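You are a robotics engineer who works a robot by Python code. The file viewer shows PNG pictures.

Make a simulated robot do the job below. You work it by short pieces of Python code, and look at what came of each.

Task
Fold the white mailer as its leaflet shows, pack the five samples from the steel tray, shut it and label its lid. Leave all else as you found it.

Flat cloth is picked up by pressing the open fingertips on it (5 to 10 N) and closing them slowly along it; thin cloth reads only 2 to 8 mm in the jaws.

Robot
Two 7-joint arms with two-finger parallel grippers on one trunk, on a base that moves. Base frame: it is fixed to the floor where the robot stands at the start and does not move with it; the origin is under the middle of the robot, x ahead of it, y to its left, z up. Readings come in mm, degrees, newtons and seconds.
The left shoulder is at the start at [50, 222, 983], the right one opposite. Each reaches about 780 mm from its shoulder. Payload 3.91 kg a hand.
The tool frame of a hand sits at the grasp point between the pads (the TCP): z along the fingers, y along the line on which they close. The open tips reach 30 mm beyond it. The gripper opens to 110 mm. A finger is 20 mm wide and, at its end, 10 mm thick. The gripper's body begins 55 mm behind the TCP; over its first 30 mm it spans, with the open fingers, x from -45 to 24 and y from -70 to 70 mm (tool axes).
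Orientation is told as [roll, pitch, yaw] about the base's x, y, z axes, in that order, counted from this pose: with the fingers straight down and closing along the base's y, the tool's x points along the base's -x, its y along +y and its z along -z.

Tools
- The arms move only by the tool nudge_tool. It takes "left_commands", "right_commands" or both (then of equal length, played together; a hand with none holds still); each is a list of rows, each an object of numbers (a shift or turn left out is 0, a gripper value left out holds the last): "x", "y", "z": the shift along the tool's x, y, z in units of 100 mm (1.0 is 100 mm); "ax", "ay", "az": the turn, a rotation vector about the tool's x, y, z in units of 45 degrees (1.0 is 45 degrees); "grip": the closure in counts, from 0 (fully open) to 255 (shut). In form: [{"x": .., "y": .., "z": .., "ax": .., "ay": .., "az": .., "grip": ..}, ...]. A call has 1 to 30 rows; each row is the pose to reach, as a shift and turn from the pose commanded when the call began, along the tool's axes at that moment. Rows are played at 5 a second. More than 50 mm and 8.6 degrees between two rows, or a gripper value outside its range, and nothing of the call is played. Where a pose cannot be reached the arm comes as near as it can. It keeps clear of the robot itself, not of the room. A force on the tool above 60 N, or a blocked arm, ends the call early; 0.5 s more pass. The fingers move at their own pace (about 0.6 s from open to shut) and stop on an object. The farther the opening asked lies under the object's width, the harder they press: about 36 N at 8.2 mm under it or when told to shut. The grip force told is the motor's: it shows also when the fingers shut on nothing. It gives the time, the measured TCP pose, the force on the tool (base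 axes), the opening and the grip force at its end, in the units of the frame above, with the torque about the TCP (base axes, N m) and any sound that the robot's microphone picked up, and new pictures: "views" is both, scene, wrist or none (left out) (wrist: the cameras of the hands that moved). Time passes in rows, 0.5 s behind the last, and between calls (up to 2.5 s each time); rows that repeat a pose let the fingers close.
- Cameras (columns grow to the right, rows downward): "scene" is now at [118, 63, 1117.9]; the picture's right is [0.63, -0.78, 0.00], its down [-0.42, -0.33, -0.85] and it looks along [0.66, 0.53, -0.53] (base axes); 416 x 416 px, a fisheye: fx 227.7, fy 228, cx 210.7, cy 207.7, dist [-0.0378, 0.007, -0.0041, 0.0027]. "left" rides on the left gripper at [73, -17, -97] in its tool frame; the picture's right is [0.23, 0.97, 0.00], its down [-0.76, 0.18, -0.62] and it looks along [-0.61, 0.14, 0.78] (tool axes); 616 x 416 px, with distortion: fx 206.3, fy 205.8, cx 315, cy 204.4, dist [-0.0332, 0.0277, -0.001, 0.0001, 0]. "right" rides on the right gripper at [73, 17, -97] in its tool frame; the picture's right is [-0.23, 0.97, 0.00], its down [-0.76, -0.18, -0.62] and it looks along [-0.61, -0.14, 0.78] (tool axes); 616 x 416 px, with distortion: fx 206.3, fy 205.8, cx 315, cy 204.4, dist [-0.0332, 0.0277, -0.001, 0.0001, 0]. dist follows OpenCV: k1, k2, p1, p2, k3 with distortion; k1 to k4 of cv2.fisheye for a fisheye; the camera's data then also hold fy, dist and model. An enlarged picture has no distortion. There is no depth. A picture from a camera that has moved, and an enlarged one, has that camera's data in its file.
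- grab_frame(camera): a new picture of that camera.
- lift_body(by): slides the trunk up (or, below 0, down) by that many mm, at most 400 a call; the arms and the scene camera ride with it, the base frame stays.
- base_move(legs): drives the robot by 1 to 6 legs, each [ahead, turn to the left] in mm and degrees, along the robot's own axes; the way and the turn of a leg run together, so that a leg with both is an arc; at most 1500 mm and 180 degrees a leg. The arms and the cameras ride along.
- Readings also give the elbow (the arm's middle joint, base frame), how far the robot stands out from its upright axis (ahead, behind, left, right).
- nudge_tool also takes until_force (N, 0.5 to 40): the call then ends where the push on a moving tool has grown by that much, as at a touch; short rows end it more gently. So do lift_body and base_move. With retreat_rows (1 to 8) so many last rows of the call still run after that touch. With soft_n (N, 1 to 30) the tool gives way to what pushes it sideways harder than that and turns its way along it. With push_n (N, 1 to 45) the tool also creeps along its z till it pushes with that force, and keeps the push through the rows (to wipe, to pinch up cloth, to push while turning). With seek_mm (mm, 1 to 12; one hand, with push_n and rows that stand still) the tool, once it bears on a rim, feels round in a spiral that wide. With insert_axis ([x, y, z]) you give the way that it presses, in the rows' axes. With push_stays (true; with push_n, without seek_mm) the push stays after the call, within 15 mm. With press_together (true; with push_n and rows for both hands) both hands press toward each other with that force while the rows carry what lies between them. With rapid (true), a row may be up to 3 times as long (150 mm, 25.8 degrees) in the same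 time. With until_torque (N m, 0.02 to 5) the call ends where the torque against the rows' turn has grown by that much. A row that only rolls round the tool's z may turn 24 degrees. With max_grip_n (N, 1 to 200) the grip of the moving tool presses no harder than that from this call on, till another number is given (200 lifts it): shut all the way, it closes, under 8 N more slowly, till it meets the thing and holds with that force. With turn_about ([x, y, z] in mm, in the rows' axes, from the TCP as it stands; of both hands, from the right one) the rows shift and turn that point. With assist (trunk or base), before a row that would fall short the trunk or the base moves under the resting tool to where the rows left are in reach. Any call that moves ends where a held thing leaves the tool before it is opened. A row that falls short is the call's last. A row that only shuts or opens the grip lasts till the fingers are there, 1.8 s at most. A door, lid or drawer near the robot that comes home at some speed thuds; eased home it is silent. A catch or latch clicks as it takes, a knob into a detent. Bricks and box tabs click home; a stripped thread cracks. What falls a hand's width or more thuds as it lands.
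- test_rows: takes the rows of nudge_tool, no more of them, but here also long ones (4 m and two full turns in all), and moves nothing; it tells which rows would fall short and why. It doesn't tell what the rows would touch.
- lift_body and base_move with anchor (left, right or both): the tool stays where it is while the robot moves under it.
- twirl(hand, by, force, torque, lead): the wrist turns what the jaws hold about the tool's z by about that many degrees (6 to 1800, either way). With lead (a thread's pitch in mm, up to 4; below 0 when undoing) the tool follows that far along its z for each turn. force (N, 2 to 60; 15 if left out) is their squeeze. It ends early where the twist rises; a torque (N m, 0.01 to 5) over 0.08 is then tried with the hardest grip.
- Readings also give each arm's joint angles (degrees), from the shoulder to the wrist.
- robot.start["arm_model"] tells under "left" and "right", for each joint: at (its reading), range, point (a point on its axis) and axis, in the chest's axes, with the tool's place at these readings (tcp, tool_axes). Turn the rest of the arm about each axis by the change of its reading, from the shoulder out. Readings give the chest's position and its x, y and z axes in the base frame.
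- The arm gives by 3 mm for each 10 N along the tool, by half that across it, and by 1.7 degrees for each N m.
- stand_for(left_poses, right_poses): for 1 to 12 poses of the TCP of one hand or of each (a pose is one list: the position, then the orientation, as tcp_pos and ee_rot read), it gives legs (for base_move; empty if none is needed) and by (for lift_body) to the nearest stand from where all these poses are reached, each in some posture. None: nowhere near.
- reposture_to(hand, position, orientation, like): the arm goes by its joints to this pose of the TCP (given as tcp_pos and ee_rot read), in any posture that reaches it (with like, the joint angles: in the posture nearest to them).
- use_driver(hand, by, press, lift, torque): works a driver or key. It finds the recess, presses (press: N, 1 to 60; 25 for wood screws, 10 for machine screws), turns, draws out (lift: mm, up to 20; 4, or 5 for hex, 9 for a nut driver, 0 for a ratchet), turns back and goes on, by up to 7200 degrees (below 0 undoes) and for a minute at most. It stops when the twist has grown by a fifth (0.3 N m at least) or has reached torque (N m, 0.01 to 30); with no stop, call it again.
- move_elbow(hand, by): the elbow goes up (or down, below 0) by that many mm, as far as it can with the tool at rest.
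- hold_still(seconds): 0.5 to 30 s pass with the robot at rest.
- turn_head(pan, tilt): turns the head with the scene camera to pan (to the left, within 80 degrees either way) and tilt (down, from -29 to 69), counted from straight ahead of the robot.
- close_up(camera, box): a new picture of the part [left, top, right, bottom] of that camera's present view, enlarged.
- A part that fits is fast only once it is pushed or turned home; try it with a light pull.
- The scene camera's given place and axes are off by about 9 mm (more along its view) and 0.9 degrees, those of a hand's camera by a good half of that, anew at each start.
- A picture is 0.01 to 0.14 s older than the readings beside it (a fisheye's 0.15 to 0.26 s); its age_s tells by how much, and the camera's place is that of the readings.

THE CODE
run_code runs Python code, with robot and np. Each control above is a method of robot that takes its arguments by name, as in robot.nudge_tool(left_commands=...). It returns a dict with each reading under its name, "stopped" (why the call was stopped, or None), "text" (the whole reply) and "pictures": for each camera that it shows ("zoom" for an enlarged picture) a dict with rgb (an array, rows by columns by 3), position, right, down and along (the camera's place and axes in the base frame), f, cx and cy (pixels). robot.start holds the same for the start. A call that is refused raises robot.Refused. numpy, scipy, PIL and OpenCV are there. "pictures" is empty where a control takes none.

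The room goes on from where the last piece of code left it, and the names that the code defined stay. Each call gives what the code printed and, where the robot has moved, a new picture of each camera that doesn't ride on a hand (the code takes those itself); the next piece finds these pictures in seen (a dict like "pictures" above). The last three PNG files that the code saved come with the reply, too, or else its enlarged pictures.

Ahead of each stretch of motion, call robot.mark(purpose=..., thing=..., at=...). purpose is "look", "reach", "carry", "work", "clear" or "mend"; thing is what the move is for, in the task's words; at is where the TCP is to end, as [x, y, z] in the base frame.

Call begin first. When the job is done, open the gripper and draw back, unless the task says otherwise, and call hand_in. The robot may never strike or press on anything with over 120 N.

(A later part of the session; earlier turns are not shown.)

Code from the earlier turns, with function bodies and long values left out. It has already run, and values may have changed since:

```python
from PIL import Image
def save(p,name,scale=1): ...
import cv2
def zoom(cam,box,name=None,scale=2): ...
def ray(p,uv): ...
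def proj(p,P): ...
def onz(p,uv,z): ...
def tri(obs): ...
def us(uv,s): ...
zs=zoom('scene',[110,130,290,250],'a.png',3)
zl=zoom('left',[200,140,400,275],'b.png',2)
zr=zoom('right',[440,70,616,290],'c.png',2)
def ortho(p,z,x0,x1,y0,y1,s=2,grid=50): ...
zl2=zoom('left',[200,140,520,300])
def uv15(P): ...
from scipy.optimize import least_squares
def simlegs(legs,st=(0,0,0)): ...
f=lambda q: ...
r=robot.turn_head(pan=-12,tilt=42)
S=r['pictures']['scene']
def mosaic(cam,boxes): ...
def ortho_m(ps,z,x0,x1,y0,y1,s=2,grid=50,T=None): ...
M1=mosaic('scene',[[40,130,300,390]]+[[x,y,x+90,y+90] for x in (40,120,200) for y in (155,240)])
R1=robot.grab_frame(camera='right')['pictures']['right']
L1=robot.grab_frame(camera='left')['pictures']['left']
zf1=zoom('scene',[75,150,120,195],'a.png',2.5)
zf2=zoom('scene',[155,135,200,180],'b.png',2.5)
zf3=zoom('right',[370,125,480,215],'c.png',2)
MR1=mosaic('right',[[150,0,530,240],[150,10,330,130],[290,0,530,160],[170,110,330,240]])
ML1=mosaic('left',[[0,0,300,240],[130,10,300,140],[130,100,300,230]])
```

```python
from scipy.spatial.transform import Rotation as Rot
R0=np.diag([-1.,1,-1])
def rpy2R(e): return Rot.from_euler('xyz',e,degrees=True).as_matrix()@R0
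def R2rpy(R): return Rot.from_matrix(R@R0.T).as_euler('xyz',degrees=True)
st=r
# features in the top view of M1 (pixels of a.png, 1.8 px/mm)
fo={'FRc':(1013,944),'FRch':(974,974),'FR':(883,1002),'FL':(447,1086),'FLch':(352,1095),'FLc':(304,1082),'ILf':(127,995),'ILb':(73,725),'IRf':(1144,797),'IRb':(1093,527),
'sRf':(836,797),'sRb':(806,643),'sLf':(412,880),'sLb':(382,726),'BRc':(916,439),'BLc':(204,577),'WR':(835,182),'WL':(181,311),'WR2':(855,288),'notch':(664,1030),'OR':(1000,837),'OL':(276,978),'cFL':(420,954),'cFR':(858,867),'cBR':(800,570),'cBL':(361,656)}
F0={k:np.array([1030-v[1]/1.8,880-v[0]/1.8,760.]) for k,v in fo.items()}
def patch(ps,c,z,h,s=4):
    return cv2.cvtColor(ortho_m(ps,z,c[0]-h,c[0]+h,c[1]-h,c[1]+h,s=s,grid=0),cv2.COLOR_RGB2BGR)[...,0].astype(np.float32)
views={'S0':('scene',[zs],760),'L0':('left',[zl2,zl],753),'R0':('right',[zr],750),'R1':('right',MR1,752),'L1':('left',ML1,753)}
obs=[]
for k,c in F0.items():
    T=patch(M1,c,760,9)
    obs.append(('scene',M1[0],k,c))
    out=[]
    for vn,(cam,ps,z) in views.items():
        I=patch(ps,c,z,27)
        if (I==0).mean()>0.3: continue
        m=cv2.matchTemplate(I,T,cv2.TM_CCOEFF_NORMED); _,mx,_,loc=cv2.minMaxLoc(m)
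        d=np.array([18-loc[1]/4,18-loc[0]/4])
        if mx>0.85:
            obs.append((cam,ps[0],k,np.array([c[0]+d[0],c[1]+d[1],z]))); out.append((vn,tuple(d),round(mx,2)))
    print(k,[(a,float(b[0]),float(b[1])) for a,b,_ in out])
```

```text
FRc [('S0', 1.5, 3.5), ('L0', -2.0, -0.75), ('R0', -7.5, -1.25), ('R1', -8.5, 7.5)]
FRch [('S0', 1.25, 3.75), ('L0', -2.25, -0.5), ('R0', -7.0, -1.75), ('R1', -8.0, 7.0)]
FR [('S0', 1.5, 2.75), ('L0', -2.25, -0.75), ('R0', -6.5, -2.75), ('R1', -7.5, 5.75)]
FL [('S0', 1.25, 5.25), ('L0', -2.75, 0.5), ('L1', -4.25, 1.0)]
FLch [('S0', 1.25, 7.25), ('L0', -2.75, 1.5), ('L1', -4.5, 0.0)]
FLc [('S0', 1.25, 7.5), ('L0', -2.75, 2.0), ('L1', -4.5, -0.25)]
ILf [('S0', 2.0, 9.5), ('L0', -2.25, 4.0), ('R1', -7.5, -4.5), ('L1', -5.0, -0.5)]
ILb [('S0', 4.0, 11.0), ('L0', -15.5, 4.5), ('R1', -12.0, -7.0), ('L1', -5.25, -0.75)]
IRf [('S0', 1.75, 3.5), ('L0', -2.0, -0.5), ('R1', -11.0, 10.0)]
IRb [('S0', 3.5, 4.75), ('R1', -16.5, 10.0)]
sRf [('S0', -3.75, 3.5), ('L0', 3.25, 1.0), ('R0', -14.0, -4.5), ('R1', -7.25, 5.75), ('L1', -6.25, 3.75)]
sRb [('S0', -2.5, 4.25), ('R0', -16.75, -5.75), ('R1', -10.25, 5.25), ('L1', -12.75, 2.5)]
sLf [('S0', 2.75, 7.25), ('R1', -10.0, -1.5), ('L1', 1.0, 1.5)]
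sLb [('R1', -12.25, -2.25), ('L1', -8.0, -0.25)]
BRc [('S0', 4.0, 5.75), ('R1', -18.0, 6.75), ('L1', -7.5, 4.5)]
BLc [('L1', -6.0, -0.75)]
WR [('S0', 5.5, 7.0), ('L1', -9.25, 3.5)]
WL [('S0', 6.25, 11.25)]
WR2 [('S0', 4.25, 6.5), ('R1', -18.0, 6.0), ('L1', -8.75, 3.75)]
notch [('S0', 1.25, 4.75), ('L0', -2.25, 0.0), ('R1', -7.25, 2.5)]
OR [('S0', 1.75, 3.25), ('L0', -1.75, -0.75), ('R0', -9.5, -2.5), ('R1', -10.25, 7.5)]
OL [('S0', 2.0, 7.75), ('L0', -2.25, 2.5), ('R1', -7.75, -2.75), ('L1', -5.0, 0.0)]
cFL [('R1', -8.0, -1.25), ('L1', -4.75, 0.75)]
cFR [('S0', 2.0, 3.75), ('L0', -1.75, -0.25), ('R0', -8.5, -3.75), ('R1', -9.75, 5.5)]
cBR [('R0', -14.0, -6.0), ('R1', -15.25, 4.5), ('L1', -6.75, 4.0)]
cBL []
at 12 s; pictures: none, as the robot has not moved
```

```python
CAL={c:np.zeros(6) for c in ('scene','left','right')}
def cal(p,cam,C=None):
    e=(C or CAL)[cam]; q=dict(p)
    A=np.stack([p['right'],p['down'],p['along']],1)
    q['position']=p['position']+A@e[:3]
    B=A@Rot.from_rotvec(np.radians(e[3:])).as_matrix()
    q['right'],q['down'],q['along']=B.T
    return q
O=[(cam,p,k,proj(p,P)[0]) for cam,p,k,P in obs if k[0]!='s' and not(k=='ILb' and cam=='left' and P[0]<F0[k][0]-10)]
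keys=sorted({o[2] for o in O if sum(1 for q in O if q[2]==o[2])>1}); O=[o for o in O if o[2] in keys]
Rr=rpy2R(st['right_ee_rot']); Pr=np.array(st['right_tcp_pos']); w=55.1
FO=[('scene',zf1,Pr+Rr@[10,w,30],us((624,826),2.5)),('scene',zf1,Pr+Rr@[-10,w,30],us((666,692),2.5)),('scene',zf2,Pr+Rr@[10,-w,30],us((520,870),2.5)),
('right',zf3,Pr+Rr@[10,w,30],us((341,120),2)),('right',zf3,Pr+Rr@[-10,w,30],us((336,352),2))]
Rl0=rpy2R(robot.start['left_ee_rot']); Pl0=np.array(robot.start['left_tcp_pos'])
FO+=[('left',zl,Pl0+Rl0@[10,-54.9,30],us((183,30),2)),('left',zl,Pl0+Rl0@[-10,-54.9,30],us((186,186),2)),('left',zl,Pl0+Rl0@[10,54.9,30],us((1181,245),2)),('left',zl,Pl0+Rl0@[-10,54.9,30],us((1112,376),2))]
def perp(p,uv,X):
    d=ray(p,uv)[0]; return np.cross(X-p['position'],d)
def res(x,ret=False):
    C={'scene':x[:6],'left':x[6:12],'right':x[12:18]}; zt=x[18]; X=x[19:].reshape(-1,3); out=[]
    for cam,p,k,uv in O: out+=list(perp(cal(p,cam,C),uv,X[keys.index(k)])/0.6)
    for cam,p,P,uv in FO: out+=list(perp(cal(p,cam,C),uv,P)/(1.0 if cam=='scene' else 0.6))
    out+=list(x[:3]/6)+list(x[3:6]/0.6)+list(x[6:9]/3)+list(x[9:12]/.35)+list(x[12:15]/3)+list(x[15:18]/.35)
    for i,k in enumerate(keys): out.append((X[i,2]-zt)/(0.3 if k[0]=='c' else 3))
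    return np.array(out)
x0=np.r_[np.zeros(18),755,np.array([F0[k] for k in keys]).ravel()]
sol=least_squares(res,x0,loss='soft_l1'); x=sol.x
np.set_printoptions(precision=2,suppress=True)
print(x[:6],x[6:12],x[12:18],x[18]); rr=res(x); print(np.sqrt(np.mean(rr[:3*len(O)]**2))*.6, rr[3*len(O):3*len(O)+3*len(FO)].reshape(-1,3))
for k,X in zip(keys,x[19:].reshape(-1,3)): print(k,X)
CAL={'scene':x[:6].copy(),'left':x[6:12].copy(),'right':x[12:18].copy()}
FX=dict(zip(keys,x[19:].reshape(-1,3)))
```

```text
[ 0.14  5.25  4.43 -0.43 -0.05 -0.26] [ 2.19  1.37  1.69  0.48 -0.31 -0.24] [-1.88  8.66 -5.27 -0.02 -0.01 -0.36] 752.1509741999085
0.2288899431887872 [[ 0.05  0.76  0.76]
 [-0.03  1.19  1.07]
 [-0.87  0.36 -1.17]
 [ 0.18  0.28  0.18]
 [-0.2   1.59  0.57]
 [-2.5  -0.63 -1.01]
 [-2.55  1.04 -1.98]
 [ 1.27 -0.63  0.27]
 [ 1.47 -0.06  0.91]]
BLc [702.72 765.02 751.38]
BRc [779.45 372.34 753.12]
FL [422.43 630.46 751.45]
FLc [424.04 709.63 751.78]
FLch [416.93 683.   751.92]
FR [469.81 388.63 752.93]
FRc [501.81 316.99 753.64]
FRch [485.2  338.59 753.45]
ILb [620.77 837.66 751.18]
ILf [471.85 808.05 751.26]
IRb [731.08 274.48 753.77]
IRf [583.02 245.11 753.67]
OL [481.6  725.36 751.42]
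OR [561.01 324.24 752.99]
WL [846.17 776.23 752.59]
WR [919.91 417.57 753.01]
WR2 [862.33 406.54 752.98]
cBR [707.97 435.59 752.01]
cFL [495.19 645.38 752.09]
cFR [544.49 402.95 752.29]
notch [453.51 509.93 752.7 ]
at 12 s; pictures: none, as the robot has not moved
```

```python
class Frame:
    def __init__(s,x,y,z,a): s.o=np.array([x,y,z],float); s.a=a; s.R=Rot.from_euler('z',a,degrees=True).as_matrix()
    def __call__(s,P): return np.array(P,float)@s.R.T+s.o
    def inv(s,P): return (np.array(P,float)-s.o)@s.R
B=Frame(601.6,540.5,749.5,11.15)
def zc(cam,box,name=None,scale=2): return cal(zoom(cam,box,name,scale),cam)
M1c=[cal(p,'scene') for p in M1]
Image.fromarray(ortho_m(M1c,3,-180,190,-310,310,s=2.4,grid=20,T=B)).save('a.png')
Image.fromarray(ortho_m(M1c,3,130,420,-310,310,s=2.4,grid=20,T=B)).save('b.png')
for k,X in FX.items(): print(k,B.inv(X))
print(B.inv([172.3,398.2,0]))
```

```text
BLc [142.63 200.73   1.88]
BRc [ 141.98 -199.38    3.62]
FL [-158.39  122.91    1.95]
FLc [-141.5   200.28    2.28]
FLch [-153.63  175.52    2.42]
FR [-158.67 -123.52    3.43]
FRc [-141.13 -199.99    4.14]
FRch [-153.25 -175.59    3.95]
ILb [ 76.28 287.84   1.68]
ILf [-75.57 287.59   1.76]
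IRb [  75.59 -286.04    4.27]
IRf [ -75.35 -286.22    4.17]
OL [-81.98 204.57   1.92]
OR [ -81.64 -204.33    3.49]
WL [285.54 183.98   3.09]
WR [ 288.53 -182.17    3.51]
WR2 [ 229.9  -181.85    3.48]
cBR [  84.07 -123.5     2.51]
cFL [-84.12 123.48   2.59]
cFR [ -82.63 -123.91    2.79]
notch [-151.2    -1.35    3.2 ]
[-448.71  -56.6  -749.5 ]
at 12 s; pictures: a.png, b.png
```

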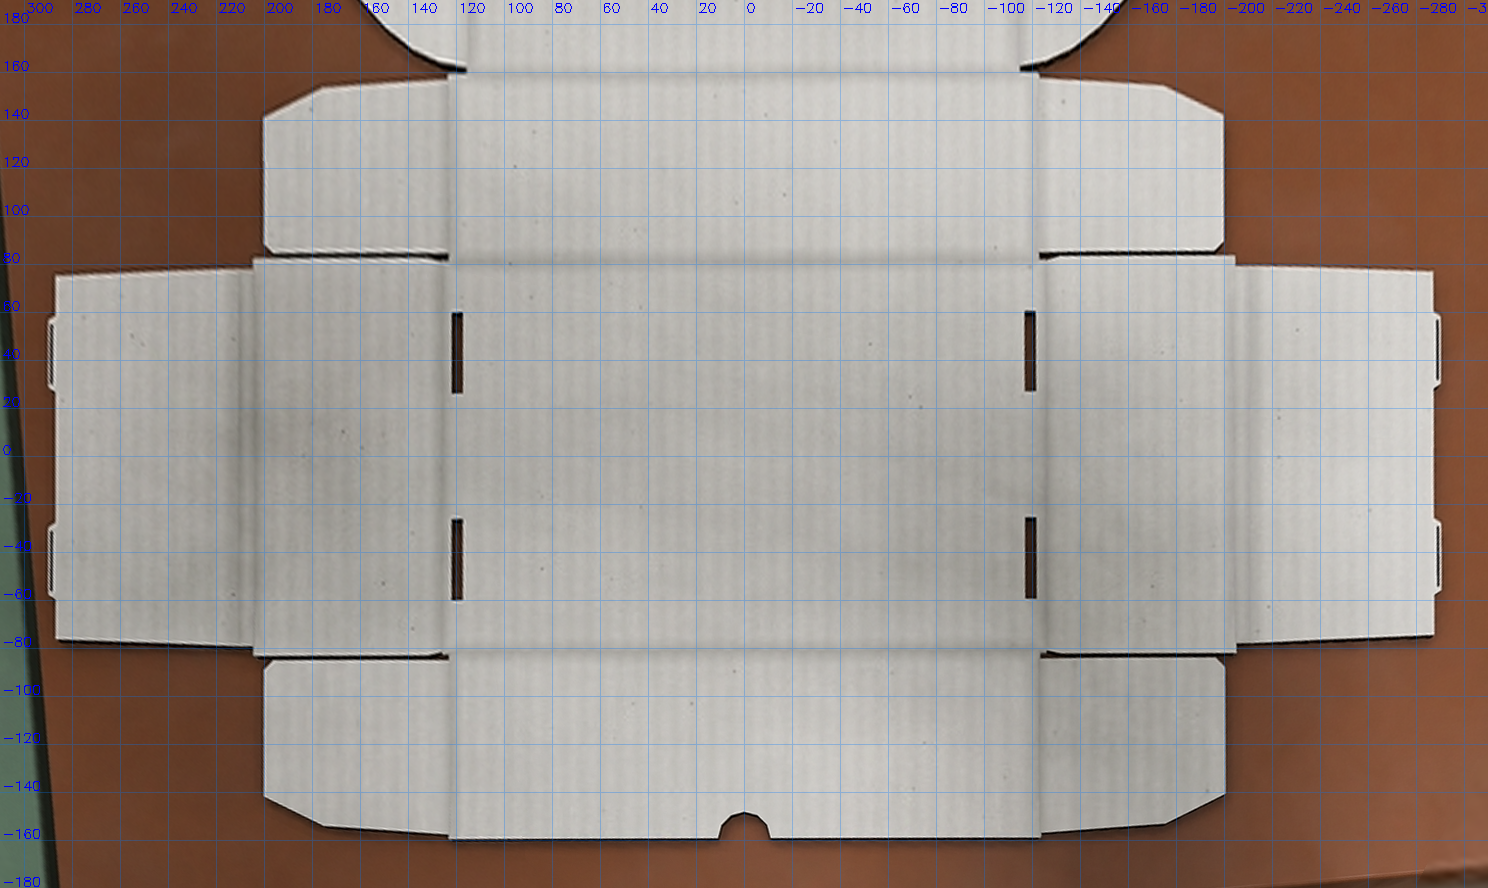

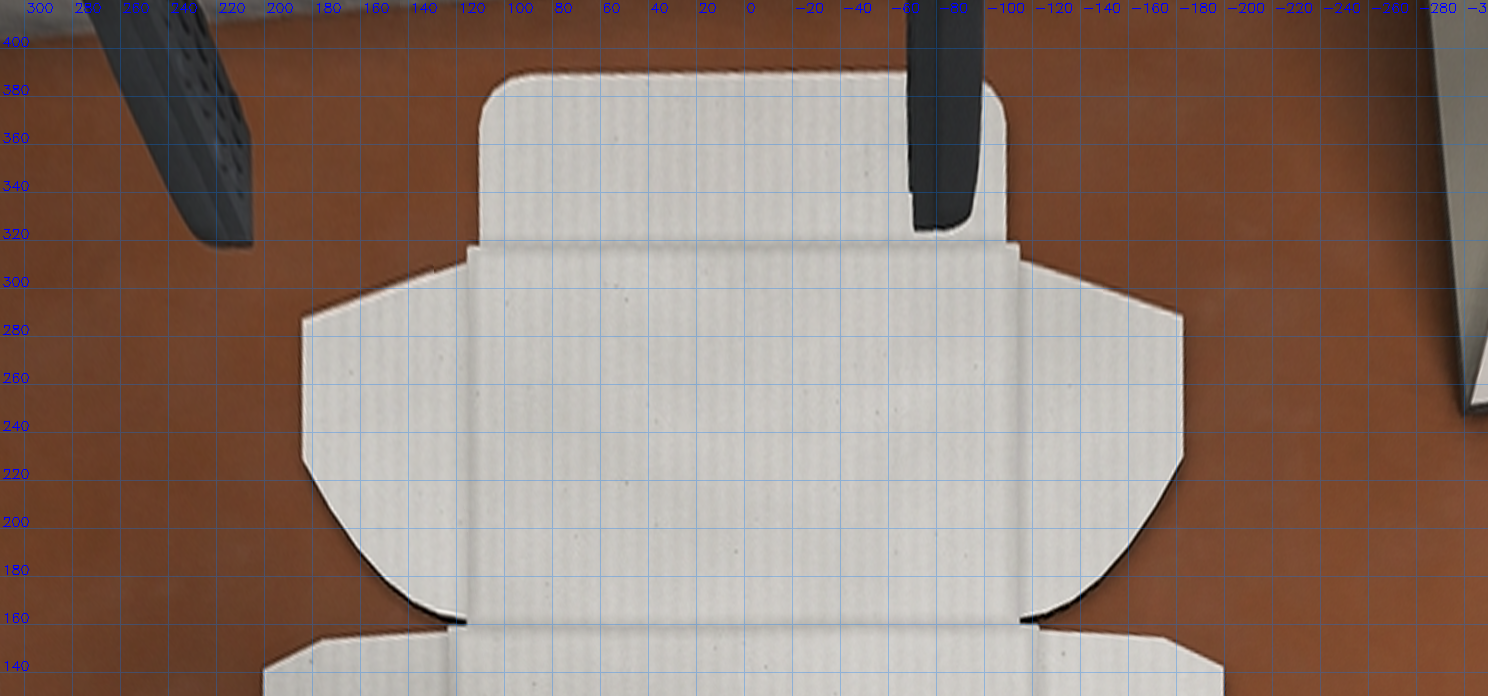

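```python
from scipy.spatial.transform import Slerp
def U(v): v=np.array(v,float); return v/np.linalg.norm(v)
def ori(z,y):
    z=U(z); y=np.array(y,float); y=U(y-z*(y@z)); return np.stack([np.cross(y,z),y,z],1)
def RX(a): return Rot.from_euler('x',a,degrees=True).as_matrix()
def RY(a): return Rot.from_euler('y',a,degrees=True).as_matrix()
def RZ(a): return Rot.from_euler('z',a,degrees=True).as_matrix()
GW={'left':110.,'right':110.}
def cnt(w): return float(np.clip(255*(1-w/110.),0,255))
def cur(h): return np.array(st[h+'_tcp_pos'],float),rpy2R(st[h+'_ee_rot'])
def curB(h):
    P,R=cur(h); return B.inv(P),B.R.T@R
def W(pt,R,w,at=(0,0,30)):
    "waypoint in box frame: tool point 'at' lies at pt"
    return (np.array(pt,float)-R@np.array(at,float),R,float(w))
def dense(h,wps,v=40,va=8,start=None,smooth=True):
    P0,R_0=curB(h); pts=[start or (P0,R_0,GW[h])]+list(wps)
    c=[0]
    for a,b in zip(pts,pts[1:]):
        c.append(c[-1]+max(np.linalg.norm(b[0]-a[0])/v,np.degrees(Rot.from_matrix(a[1].T@b[1]).magnitude())/va,abs(b[2]-a[2])/60,1e-3))
    return pts,np.array(c)
def sample(pts,c,n):
    t=np.linspace(0,c[-1],n+1)[1:]; t[-1]=c[-1]
    P=np.stack([np.interp(t,c,[p[0][i] for p in pts]) for i in range(3)],1)
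    Rs=Slerp(c,Rot.from_matrix([p[1] for p in pts]))(t).as_matrix()
    w=np.interp(t,c,[p[2] for p in pts])
    return list(zip(P,Rs,w))
def plan(h,wps,v=40,va=8,n=None,start=None):
    pts,c=dense(h,wps,v,va,start); return sample(pts,c,n or int(np.ceil(c[-1]-1e-6)))
def rows(h,seq,base=None):
    P0,R_0=base or curB(h); out=[]
    for P,R,w in seq:
        d=R_0.T@(P-P0)/100; a=np.degrees(Rot.from_matrix(R_0.T@R).as_rotvec())/45
        out.append(dict(x=float(d[0]),y=float(d[1]),z=float(d[2]),ax=float(a[0]),ay=float(a[1]),az=float(a[2]),grip=cnt(w)))
    return out
def rep(r,hs=('left','right')):
    for h in hs:
        P,R=curB(h)
        print(h,'tip',np.round(P+R[:,2]*30,1),'z',np.round(R[:,2],2),'y',np.round(R[:,1],2),'F',np.round(B.R.T@r[h+'_contact_force'],1),'M',np.round(B.R.T@r[h+'_moment'],2),'w',r[h+'_gripper_width'],'gf',r[h+'_grip_force'],'q',np.round(r[h+'_joint angles']).astype(int).tolist())
    extra=[l for l in r['text'].split('\n') if not l.startswith(('left_','right_','trunk','robot x','stands','chest','head'))]
    print('stopped:',r['stopped'],extra)
def run(L=None,R=None,baseL=None,baseR=None,quiet=False,**kw):
    global st
    n=max(len(L or []),len(R or []))
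    if L: L=list(L)+[L[-1]]*(n-len(L))
    if R: R=list(R)+[R[-1]]*(n-len(R))
    k=int(np.ceil(n/30)); m=int(np.ceil(n/k))
    for i in range(0,n,m):
        a={}
        if L: a['left_commands']=rows('left',L[i:i+m],baseL)
        if R: a['right_commands']=rows('right',R[i:i+m],baseR)
        r=robot.nudge_tool(**a,**kw); st=r
        if L: baseL=L[min(i+m,n)-1][:2]; GW['left']=L[min(i+m,n)-1][2]; CMD['left']=baseL
        if R: baseR=R[min(i+m,n)-1][:2]; GW['right']=R[min(i+m,n)-1][2]; CMD['right']=baseR
        if r['stopped']: break
    if not quiet: rep(r,[h for h,s in (('left',L),('right',R)) if s])
    return r
CMD={}
def test(h,seq):
    if len(seq)>30: seq=[seq[int(i)] for i in np.round(np.linspace(0,len(seq)-1,30))]
    r=robot.test_rows(**{h+'_commands':rows(h,seq)}); print(h,r['text']); return r
def mark(p,thing,wp): robot.mark(purpose=p,thing=thing,at=[float(v) for v in B(wp[0])])
# holding pose (right), ear pose (left)
Rh=RY(-20)@R0
print(Rh[:,2])
Rear=RX(-4)@R0; print(Rear[:,2])
hold=W([-30,-55,12],Rh,100)
sR=plan('right',[W([-35,-45,90],Rh,100),hold])
sL=plan('left',[W([60,225,130],Rear,85,(0,42,30)),W([114,206,50],Rear,80,(0,40,30)),W([114,204,10],Rear,80,(0,40,30))])
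print(curB('left')[0],curB('right')[0],len(sL),len(sR))
test('right',sR); test('left',sL)
```

```text
[ 0.34  0.   -0.94]
[ 0.   -0.07 -1.  ]
[-114.05  340.28  285.9 ] [-47.81 -14.02 289.8 ] 11 7
right every row is in reach
left left hand would fall short: row 9, 10, 11 (row 9: joint 1, 2 at its end (1 is at the shoulder); short by 37.0 mm and 0.0 degrees; another posture of the arm reaches the last pose; with assist the robot looks for a place from which the rows are in reach)
at 12 s; pictures: scene
```

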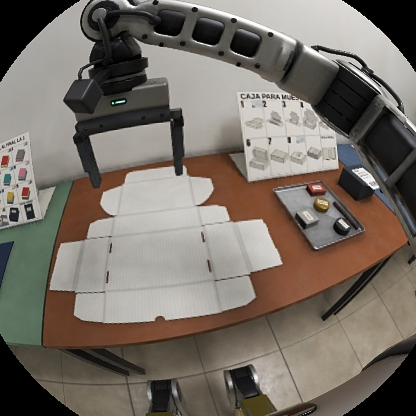

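```python
AM=robot.start['arm_model']
def chest():
    return np.array(st['chest position'],float),np.array(st['chest axes'],float).T
def fk(h,q,full=False,ch=None):
    m=AM[h]; R=np.eye(3); t=np.zeros(3); pts=[]
    for i in range(7):
        a=U(m['axis'][i]); p=np.array(m['point'][i]); Ri=Rot.from_rotvec(a*np.radians(q[i]-m['at'][i])).as_matrix()
        pts.append(R@p+t); t=t+R@(p-Ri@p); R=R@Ri
    c,A=ch or chest()
    P=B.inv(c+A@(R@np.array(m['tcp'])+t)); Rt=B.R.T@A@R@np.array(m['tool_axes']).T
    if full: return P,Rt,[B.inv(c+A@p) for p in pts]
    return P,Rt
for h in ('left','right'):
    P,Rt=fk(h,st[h+'_joint angles']); print(P,curB(h)[0],np.abs(Rt-curB(h)[1]).max())
def ik(h,P,R,q0,wq=0.02,ch=None):
    lo,hi=np.array(AM[h]['range']).T
    def f(q):
        p,r=fk(h,q,ch=ch); return np.r_[p-P,np.degrees(Rot.from_matrix(r.T@R).as_rotvec())*3,(q-q0)*wq]
    s=least_squares(f,np.clip(q0,lo+1,hi-1),bounds=(lo,hi)); return s.x,np.linalg.norm(s.fun[:6])
qB=np.array([75,35,-74,60,100,-85,30.])
for nm,wp in [('above',W([90,215,110],Rear,80,(0,40,30))),('ear',W([114,204,0],Rear,80,(0,40,30))),('front',W([-159,90,0],RY(-4)@RZ(-90)@R0,80,(0,-40,30))),('side',W([0,290,0],Rear,80,(0,40,30))),('fork',W([135,135,12],RX(-45)@RY(-10)@R0,8))]:
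    q,e=ik('left',wp[0],wp[1],qB); print(nm,q.round(),round(e,1),fk('left',q,True)[2][3].round())
```

```text
[-114.11  339.08  288.07] [-114.05  340.28  285.9 ] 0.001412290973984303
[-49.57 -15.27 290.8 ] [-47.81 -14.02 289.8 ] 0.0012625389930723575
above [ 85.  36. -80.  72.  87. -93.  34.] 0.0 [-159.  334.  307.]
ear [ 76.  29. -84.  58.  84. -81.  28.] 0.0 [-146.  298.  262.]
front [ 73.  45. -95. 126.  67. -83.  -8.] 0.0 [-197.  369.  260.]
side [ 69.  57. -81.  93.  82. -80.  34.] 0.0 [-245.  411.  266.]
fork [ 60.  35. -62.  53. 110. -67.   4.] 0.0 [-186.  330.  208.]
at 12 s; pictures: none, as the robot has not moved
```

```python
def repo(h,wp,q):
    global st
    r=robot.reposture_to(hand=h,position=[float(v) for v in B(wp[0])],orientation=[float(v) for v in R2rpy(B.R@wp[1])],like=[float(v) for v in q]); st=r; rep(r,[h]); return r
wp=W([90,215,110],Rear,80,(0,40,30)); q,e=ik('left',wp[0],wp[1],qB)
q0=np.array(st['left_joint angles'])
for t in np.linspace(0,1,6):
    P,Rt,J=fk('left',q0+(q-q0)*t,True); print(P.round(),Rt[:,2].round(1),J[3].round())
mark('reach','white mailer, back wall',W([114,204,0],Rear,80,(0,40,30)))
repo('left',wp,q)
sR=plan('right',[W([-35,-45,90],Rh,100),W([-30,-55,16],Rh,100)])
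sL=plan('left',[W([110,210,50],Rear,80,(0,40,30)),W([114,205,12],Rear,80,(0,40,30))],n=len(sR))
test('left',sL)
r=run(L=sL,R=sR)
```

```text
[-114.  339.  288.] [ 0.  0. -1.] [-385.  436.  454.]
[-108.  394.  241.] [ 0.1 -0.2 -1. ] [-405.  462.  375.]
[-76. 388. 173.] [ 0.1 -0.4 -0.9] [-376.  463.  300.]
[-21. 327. 125.] [ 0.  -0.4 -0.9] [-308.  440.  256.]
[ 38. 245. 114.] [-0.  -0.3 -0.9] [-226.  396.  259.]
[ 90. 177. 143.] [-0.  -0.1 -1. ] [-159.  334.  307.]
left tip [ 89.7 174.6 112.7] z [ 0.   -0.07 -1.  ] y [-0.    1.   -0.07] F [0.2 0.2 0.6] M [-0.02 -0.02 -0.01] w 109.8 gf 0.0 q [85, 36, -80, 72, 87, -93, 35]
stopped: None ['clock: 15.1']
left every row is in reach
left tip [114.8 164.5  14.4] z [-0.01 -0.07 -1.  ] y [ 0.01  1.   -0.07] F [ 0.4  0.  -0.8] M [ 0.01 -0.02 -0.01] w 80.2 gf 0.1 q [76, 29, -82, 59, 82, -84, 28]
right tip [-31.3 -55.1  16.8] z [ 0.34  0.   -0.94] y [-0.  1.  0.] F [-0.9 -0.   0.1] M [-0.01  0.03 -0.02] w 99.8 gf 0.1 q [84, 17, -103, 108, -121, 80, -82]
stopped: None ['clock: 17.1', "left joints allow a turn about the tool's z of: [200.0, -140.0]", "right joints allow a turn about the tool's z of: [290.0, -100.0]"]
at 17 s; pictures: scene
```

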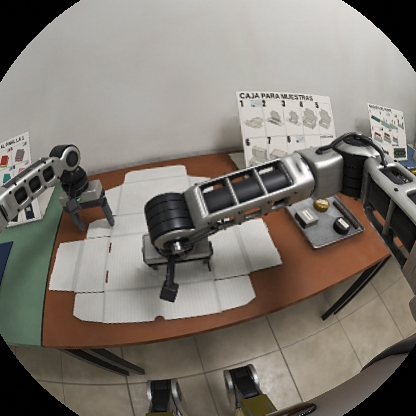

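```python
wp=W([-30,-55,-1],Rh,100); mark('work','white mailer, hold its floor',wp)
r=run(R=plan('right',[wp],v=3),until_force=14)
wp=W([114,205,-3],Rear,80,(0,40,30)); mark('reach','white mailer, back ear',wp)
r=run(L=plan('left',[wp],v=2),until_force=2.5)
rep(r,['right'])
P,R_=curB('left'); print('pad edge',P+R_@[0,40,30],'heel',P+R_@[0,50,30])
zl=zc('left',[330,130,460,230],'a.png',2)
zs=zc('scene',[65,190,125,250],'b.png',2)
```

```text
right tip [-28.2 -54.    7.6] z [ 0.35  0.   -0.94] y [-0.01  1.    0.  ] F [-0.7 -0.5  3. ] M [-0.02  0.04 -0.01] w 99.8 gf 0.1 q [83, 17, -104, 107, -122, 79, -82]
stopped: stopped in row 6 (right hand): the force on the tool changed by as much as was asked; the commanded pose now lies on the row's line, as far along as the tool got ['clock: 19.0', "right joints allow a turn about the tool's z of: [290.0, -100.0]", "stopped in row 6 (right hand): the force on the tool changed by as much as was asked; the commanded pose now lies on the row's line, as far along as the tool got"]
left tip [113.2 164.8   3.8] z [-0.   -0.07 -1.  ] y [ 0.01  1.   -0.07] F [ 0.7 -0.5 -0.7] M [ 0.01 -0.01  0.  ] w 80.2 gf 0.1 q [75, 28, -82, 59, 82, -83, 28]
stopped: stopped in row 8 (left hand): the force on the tool changed by as much as was asked; the commanded pose now lies on the row's line, as far along as the tool got ['clock: 21.2', "left joints allow a turn about the tool's z of: [200.0, -140.0]", "stopped in row 8 (left hand): the force on the tool changed by as much as was asked; the commanded pose now lies on the row's line, as far along as the tool got"]
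right tip [-28.2 -54.    7.6] z [ 0.35  0.   -0.94] y [-0.01  1.    0.  ] F [0.5 0.8 0.2] M [-0.03 -0.06  0.06] w 99.8 gf 0.1 q [83, 17, -104, 107, -122, 79, -82]
stopped: stopped in row 8 (left hand): the force on the tool changed by as much as was asked; the commanded pose now lies on the row's line, as far along as the tool got ['clock: 21.2', "left joints allow a turn about the tool's z of: [200.0, -140.0]", "stopped in row 8 (left hand): the force on the tool changed by as much as was asked; the commanded pose now lies on the row's line, as far along as the tool got"]
pad edge [113.4  204.66   1.12] heel [113.46 214.64   0.45]
at 21 s; pictures: scene, a.png, b.png
```

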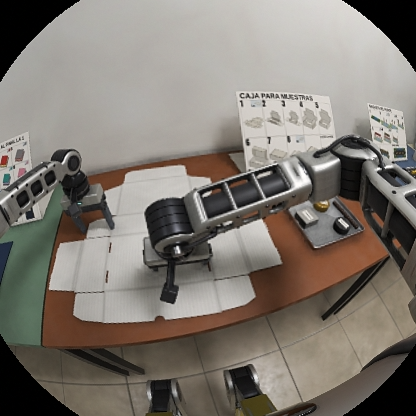

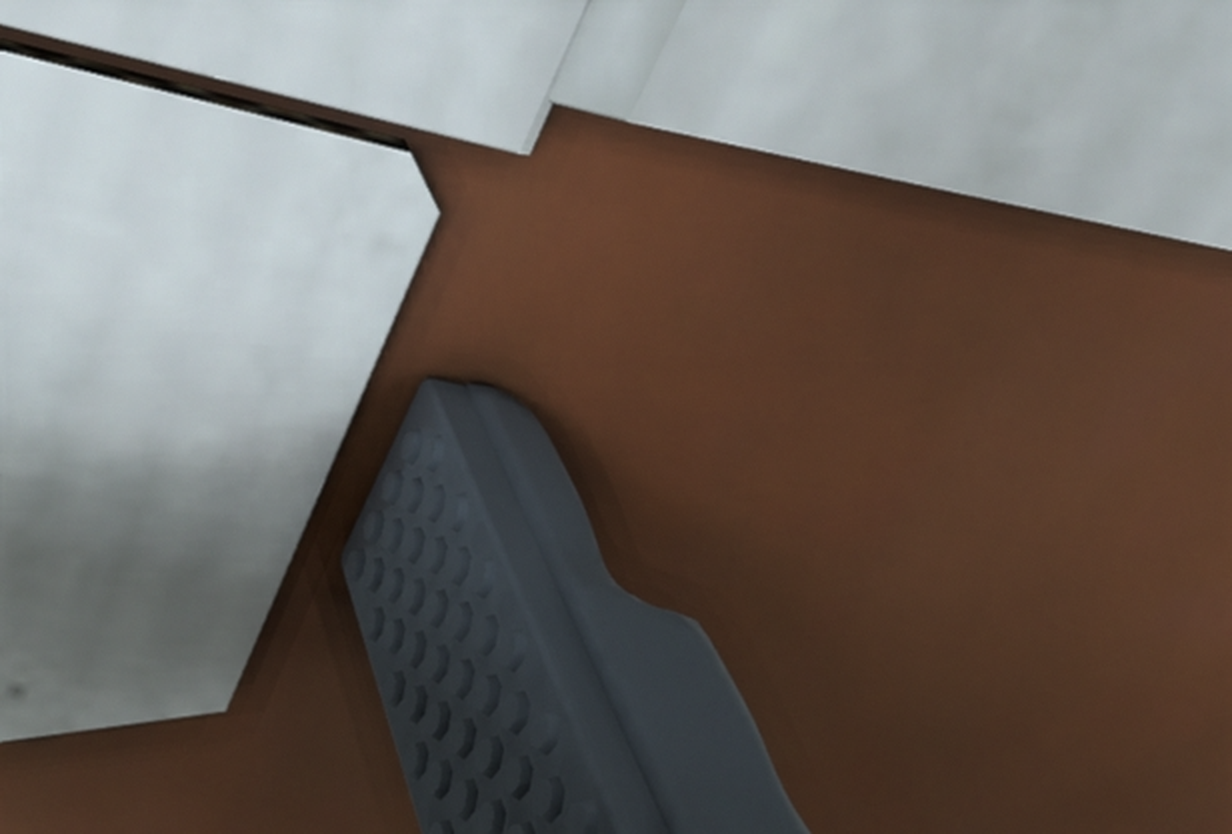

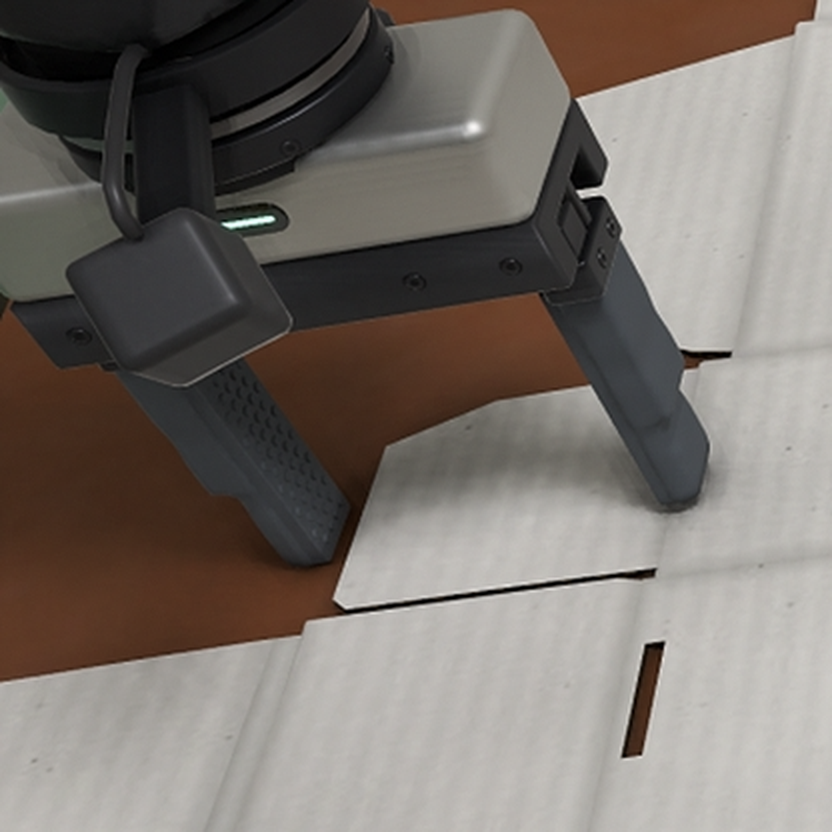

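```python
B=Frame(601.6,540.5,750.0,11.15)
def press(h,n,axis=(0,0,-1),rows_=3,stay=True):
    global st
    P,R_=curB(h); ax=[float(v) for v in R_.T@U(axis)]
    r=robot.nudge_tool(**{h+'_commands':[dict(grip=cnt(GW[h]))]*rows_},push_n=n,push_stays=stay,insert_axis=ax); st=r; rep(r,[h]); return r
mark('work','white mailer, hold its floor',curB('right'))
r=press('right',20,rows_=5)
```

```text
right tip [-28.2 -54.1   6.8] z [ 0.35  0.   -0.94] y [-0.  1. -0.] F [-2.9 -3.6 19.1] M [-0.16  0.04  0.04] w 99.8 gf 0.0 q [83, 17, -104, 107, -123, 79, -82]
stopped: None ['clock: 22.4', "right joints allow a turn about the tool's z of: [290.0, -100.0]"]
at 22 s; pictures: scene
```

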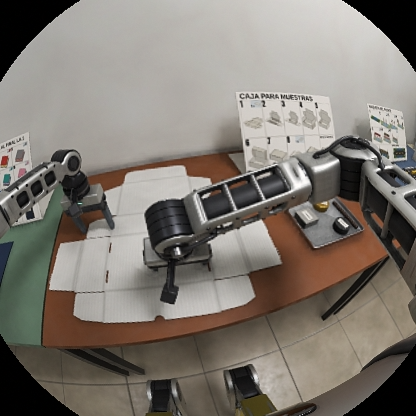

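```python
def earwp(th,r,w=80,tilt=4,X=113.5):
    t=np.radians(th); zc_=-0.9   # contact below the hinge line
    Y=123+r*np.cos(t)-zc_*np.sin(t); Z=1.7+r*np.sin(t)+zc_*np.cos(t)
    return W([X,Y,Z],RX(-tilt)@R0,w,(0,w/2,30))
mark('work','white mailer, back ear',earwp(55,75))
r=run(L=plan('left',[earwp(0,75.3)],n=3)+[earwp(0,75.3)]*2)
P,R_=curB('left'); print('pad edge',P+R_@[0,40,30])
zl=zc('left',[330,130,460,230],'a.png',2)
```

```text
left tip [113.3 161.5   2.7] z [ 0.   -0.06 -1.  ] y [-0.    1.   -0.06] F [1.2 4.9 0. ] M [ 0.11 -0.04 -0.03] w 80.8 gf 2.2 q [75, 28, -82, 59, 81, -83, 29]
stopped: None ['clock: 23.4', "left joints allow a turn about the tool's z of: [200.0, -140.0]"]
pad edge [113.17 201.44   0.28]
at 23 s; pictures: scene, a.png
```

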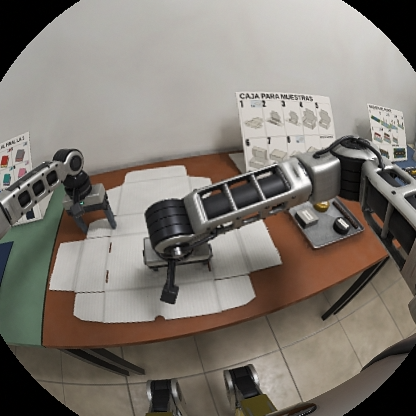

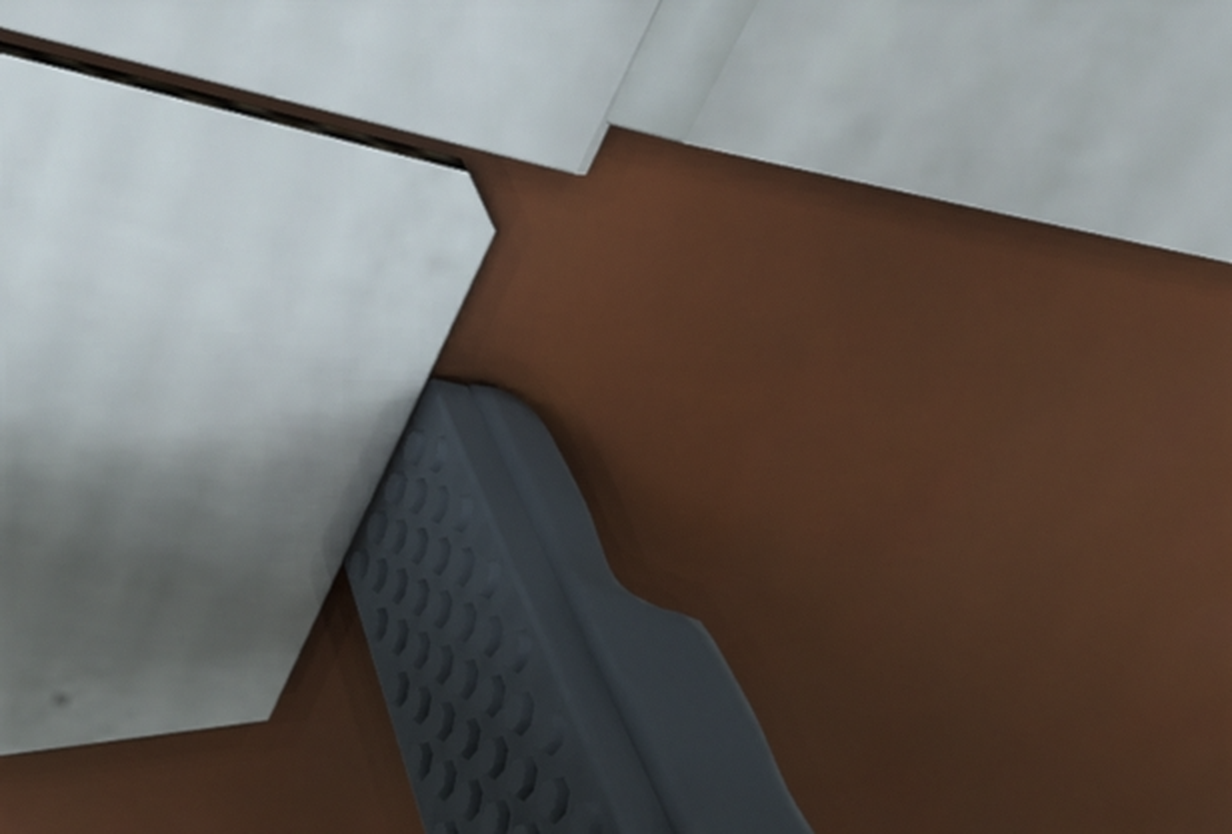

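```python
seq=[earwp(a,75.0) for a in (3,7,12,18,24,30,30,30)]
r=run(L=seq,baseL=CMD['left']); rep(r,['right'])
P,R_=curB('left'); print('pad edge',P+R_@[0,40,30])
zl=zc('left',[280,110,470,240],'a.png',2)
zs=zc('scene',[65,180,135,250],'b.png',2)
```

```text
left tip [111.6 150.3  41.5] z [-0.   -0.07 -1.  ] y [ 0.    1.   -0.07] F [-0.   0.3 -0.1] M [-0.04  0.02  0.  ] w 80.1 gf 0.0 q [78, 28, -80, 62, 82, -87, 31]
stopped: None ['clock: 25.7', "left joints allow a turn about the tool's z of: [200.0, -140.0]"]
right tip [-28.2 -54.    6.8] z [ 0.35  0.   -0.94] y [-0.  1. -0.] F [-3.3 -3.  18.5] M [-0.1   0.04  0.04] w 99.8 gf 0.1 q [83, 17, -104, 107, -123, 79, -82]
stopped: None ['clock: 25.7', "left joints allow a turn about the tool's z of: [200.0, -140.0]"]
pad edge [111.66 190.23  38.81]
at 26 s; pictures: scene, a.png, b.png
```

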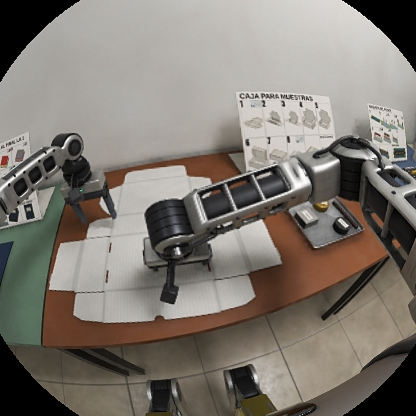

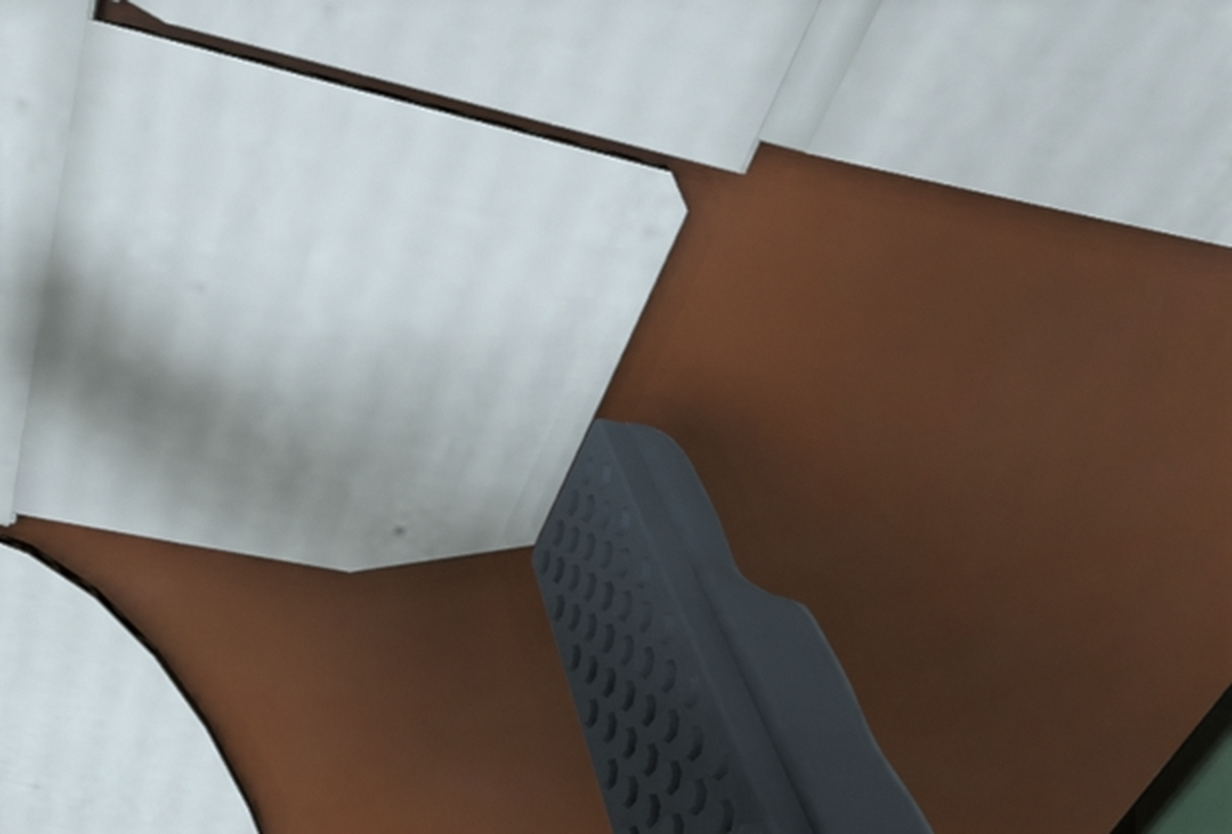

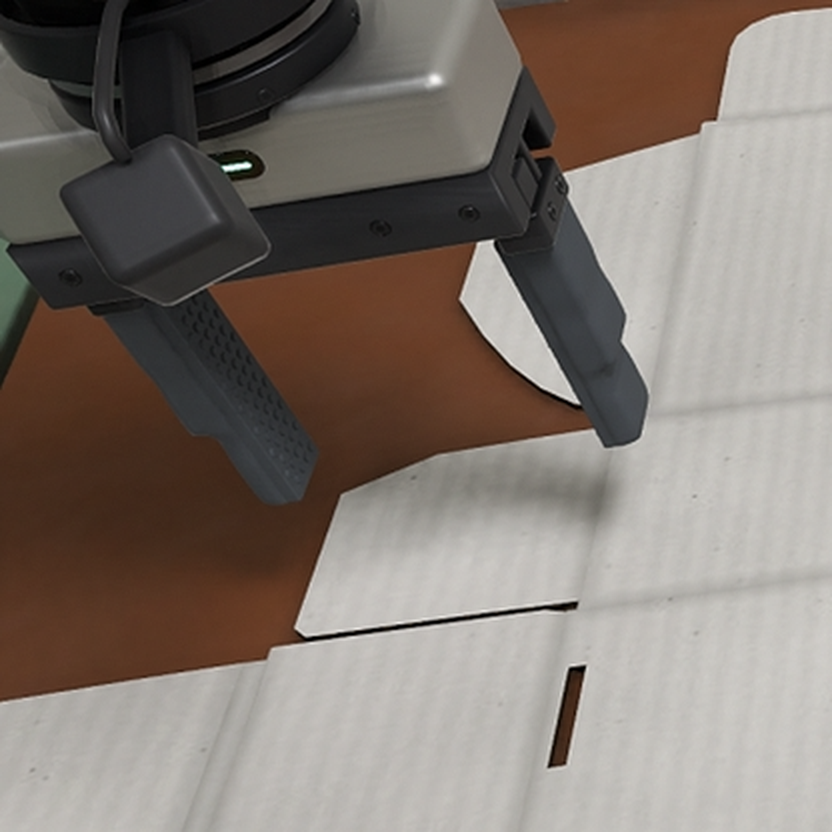

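```python
Image.fromarray(ortho_m([zs],3,40,200,90,240,s=6,grid=10,T=B)).save('a.png')
Image.fromarray(ortho_m([zl],3,40,200,90,240,s=6,grid=10,T=B)).save('b.png')
print(CMD['left'][0],curB('left')[0], fk('left',st['left_joint angles'])[0])
print(st['text'])
```

```text
[113.5  150.59  71.14] [111.56 152.3   71.4 ] [112.06 150.62  70.64]
clock: 25.7
left_tcp_pos: [681.6, 711.5, 821.4]
left_ee_rot: [-3.8, 0.0, 11.0]
left_contact_force: [-0.1, 0.3, -0.1]
left_mean force: [0.09, -0.21, 0.06]
left_moment: [-0.04, 0.01, 0.0]
left_gripper_width: 80.1
left_grip_force: 0.0
left_joint angles: [78.0, 27.9, -80.0, 61.5, 82.0, -86.8, 31.3]
left_elbow: [403.7, 803.0, 1017.0]
right_tcp_pos: [574.0, 480.0, 784.9]
right_ee_rot: [0.0, -20.7, 11.4]
right_contact_force: [-2.7, -3.6, 18.5]
right_mean force: [-1.48, -4.21, 18.84]
right_still pressing with: 20
right_moment: [-0.11, 0.02, 0.04]
right_gripper_width: 99.8
right_grip_force: 0.1
right_joint angles: [82.8, 16.6, -104.1, 107.1, -122.6, 79.0, -81.7]
right_elbow: [563.4, 188.1, 1031.1]
left joints allow a turn about the tool's z of: [200.0, -140.0]
trunk travel left (down, up): [-314.0, 168.0]
robot x, y, heading: [172.3, 398.2, 12.3]
stands out: [616.0, 293.0, 411.0, 346.0]
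chest position: [168.3, 399.3, 1073.1]
chest axes: [[0.9762, 0.2168, 0.0015], [-0.2168, 0.9762, 0.0002], [-0.0014, -0.0006, 1.0]]
head pan, tilt: [-12.0, 41.9]
at 26 s; pictures: a.png, b.png
```

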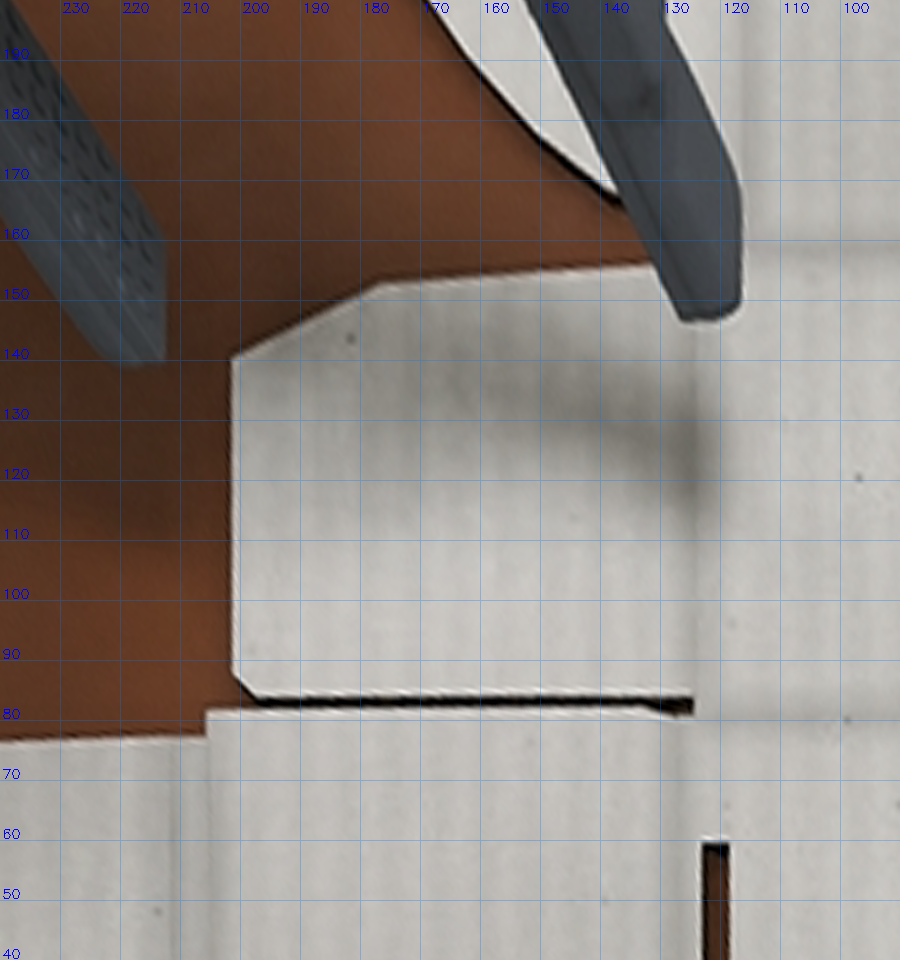

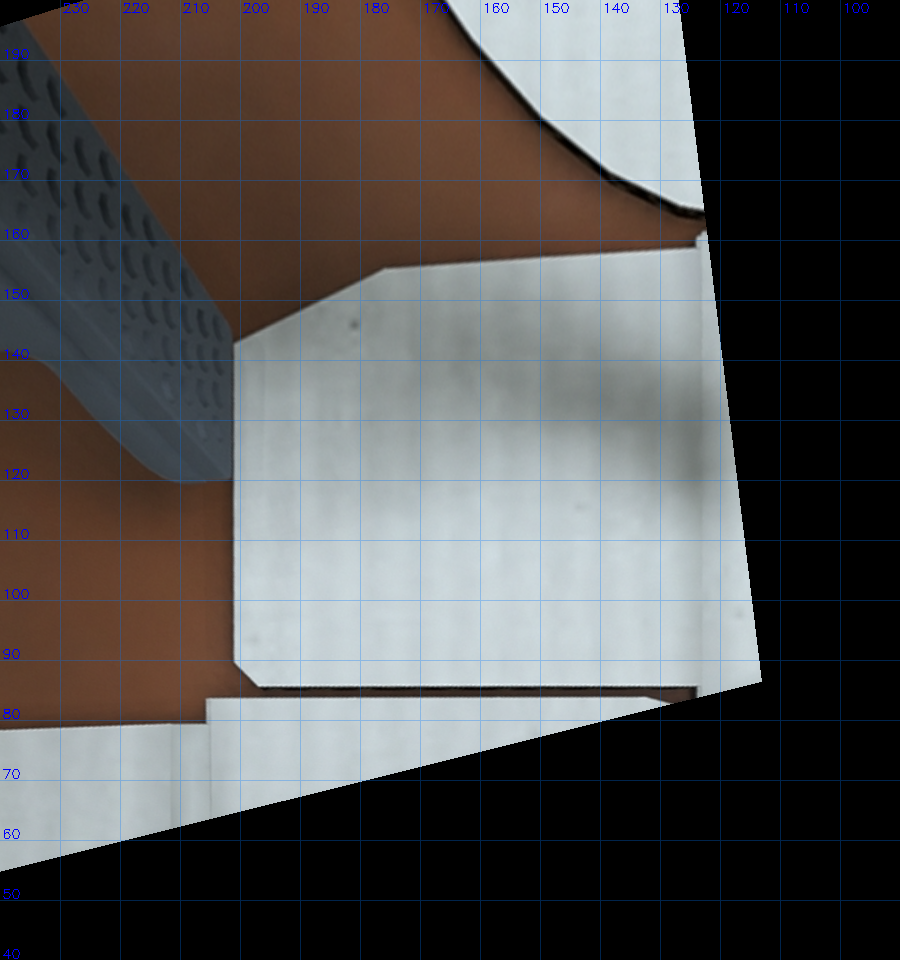

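```python
Rear=RX(-4)@R0
wp=W([113,203,0.8],Rear,80,(0,40,30)); mark('mend','white mailer, back ear',wp)
r=run(L=plan('left',[W([113,204,12],Rear,80,(0,40,30))],v=14)+[W([113,203.5,5],Rear,80,(0,40,30)),wp])
def pushrows(h,deltas,n,axis,stay=True,Rs=None,**kw):
    "rows as box-frame shifts from the present commanded pose, with a regulated push"
    global st
    P,R_=curB(h); seq=[(P+np.array(d,float),R_ if Rs is None else Rs[i],GW[h]) for i,d in enumerate(deltas)]
    r=robot.nudge_tool(**{h+'_commands':rows(h,seq)},push_n=n,push_stays=stay,insert_axis=[float(v) for v in R_.T@U(axis)],**kw); st=r; rep(r,[h]); return r
mark('work','white mailer, back ear',earwp(55,75))
r=pushrows('left',[[0,0,0]]*5+[[0,0,2],[0,0,4],[0,0,6],[0,0,6],[0,0,6]],9,(0,-1,0))
P,R_=curB('left'); print('pad edge',P+R_@[0,40,30])
zl=zc('left',[330,130,460,230],'a.png',2)
zs=zc('scene',[75,205,120,250],'b.png',2)
```

```text
left tip [116.4 162.7   3.5] z [ 0.   -0.08 -1.  ] y [-0.    1.   -0.08] F [-0.2  0.5  1.6] M [ 0.08 -0.02 -0.03] w 80.4 gf 0.2 q [74, 28, -80, 58, 81, -83, 28]
stopped: None ['clock: 27.0', "left joints allow a turn about the tool's z of: [200.0, -140.0]"]
left tip [117.6 159.9   7.9] z [ 0.   -0.06 -1.  ] y [-0.    1.   -0.06] F [ 1.6  8.2 -0.3] M [ 0.3  -0.08 -0.09] w 81.5 gf 5.0 q [75, 27, -80, 58, 80, -84, 29]
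stopped: None ['clock: 29.1', "left joints allow a turn about the tool's z of: [200.0, -140.0]"]
pad edge [117.51 199.83   5.41]
at 29 s; pictures: scene, a.png, b.png
```

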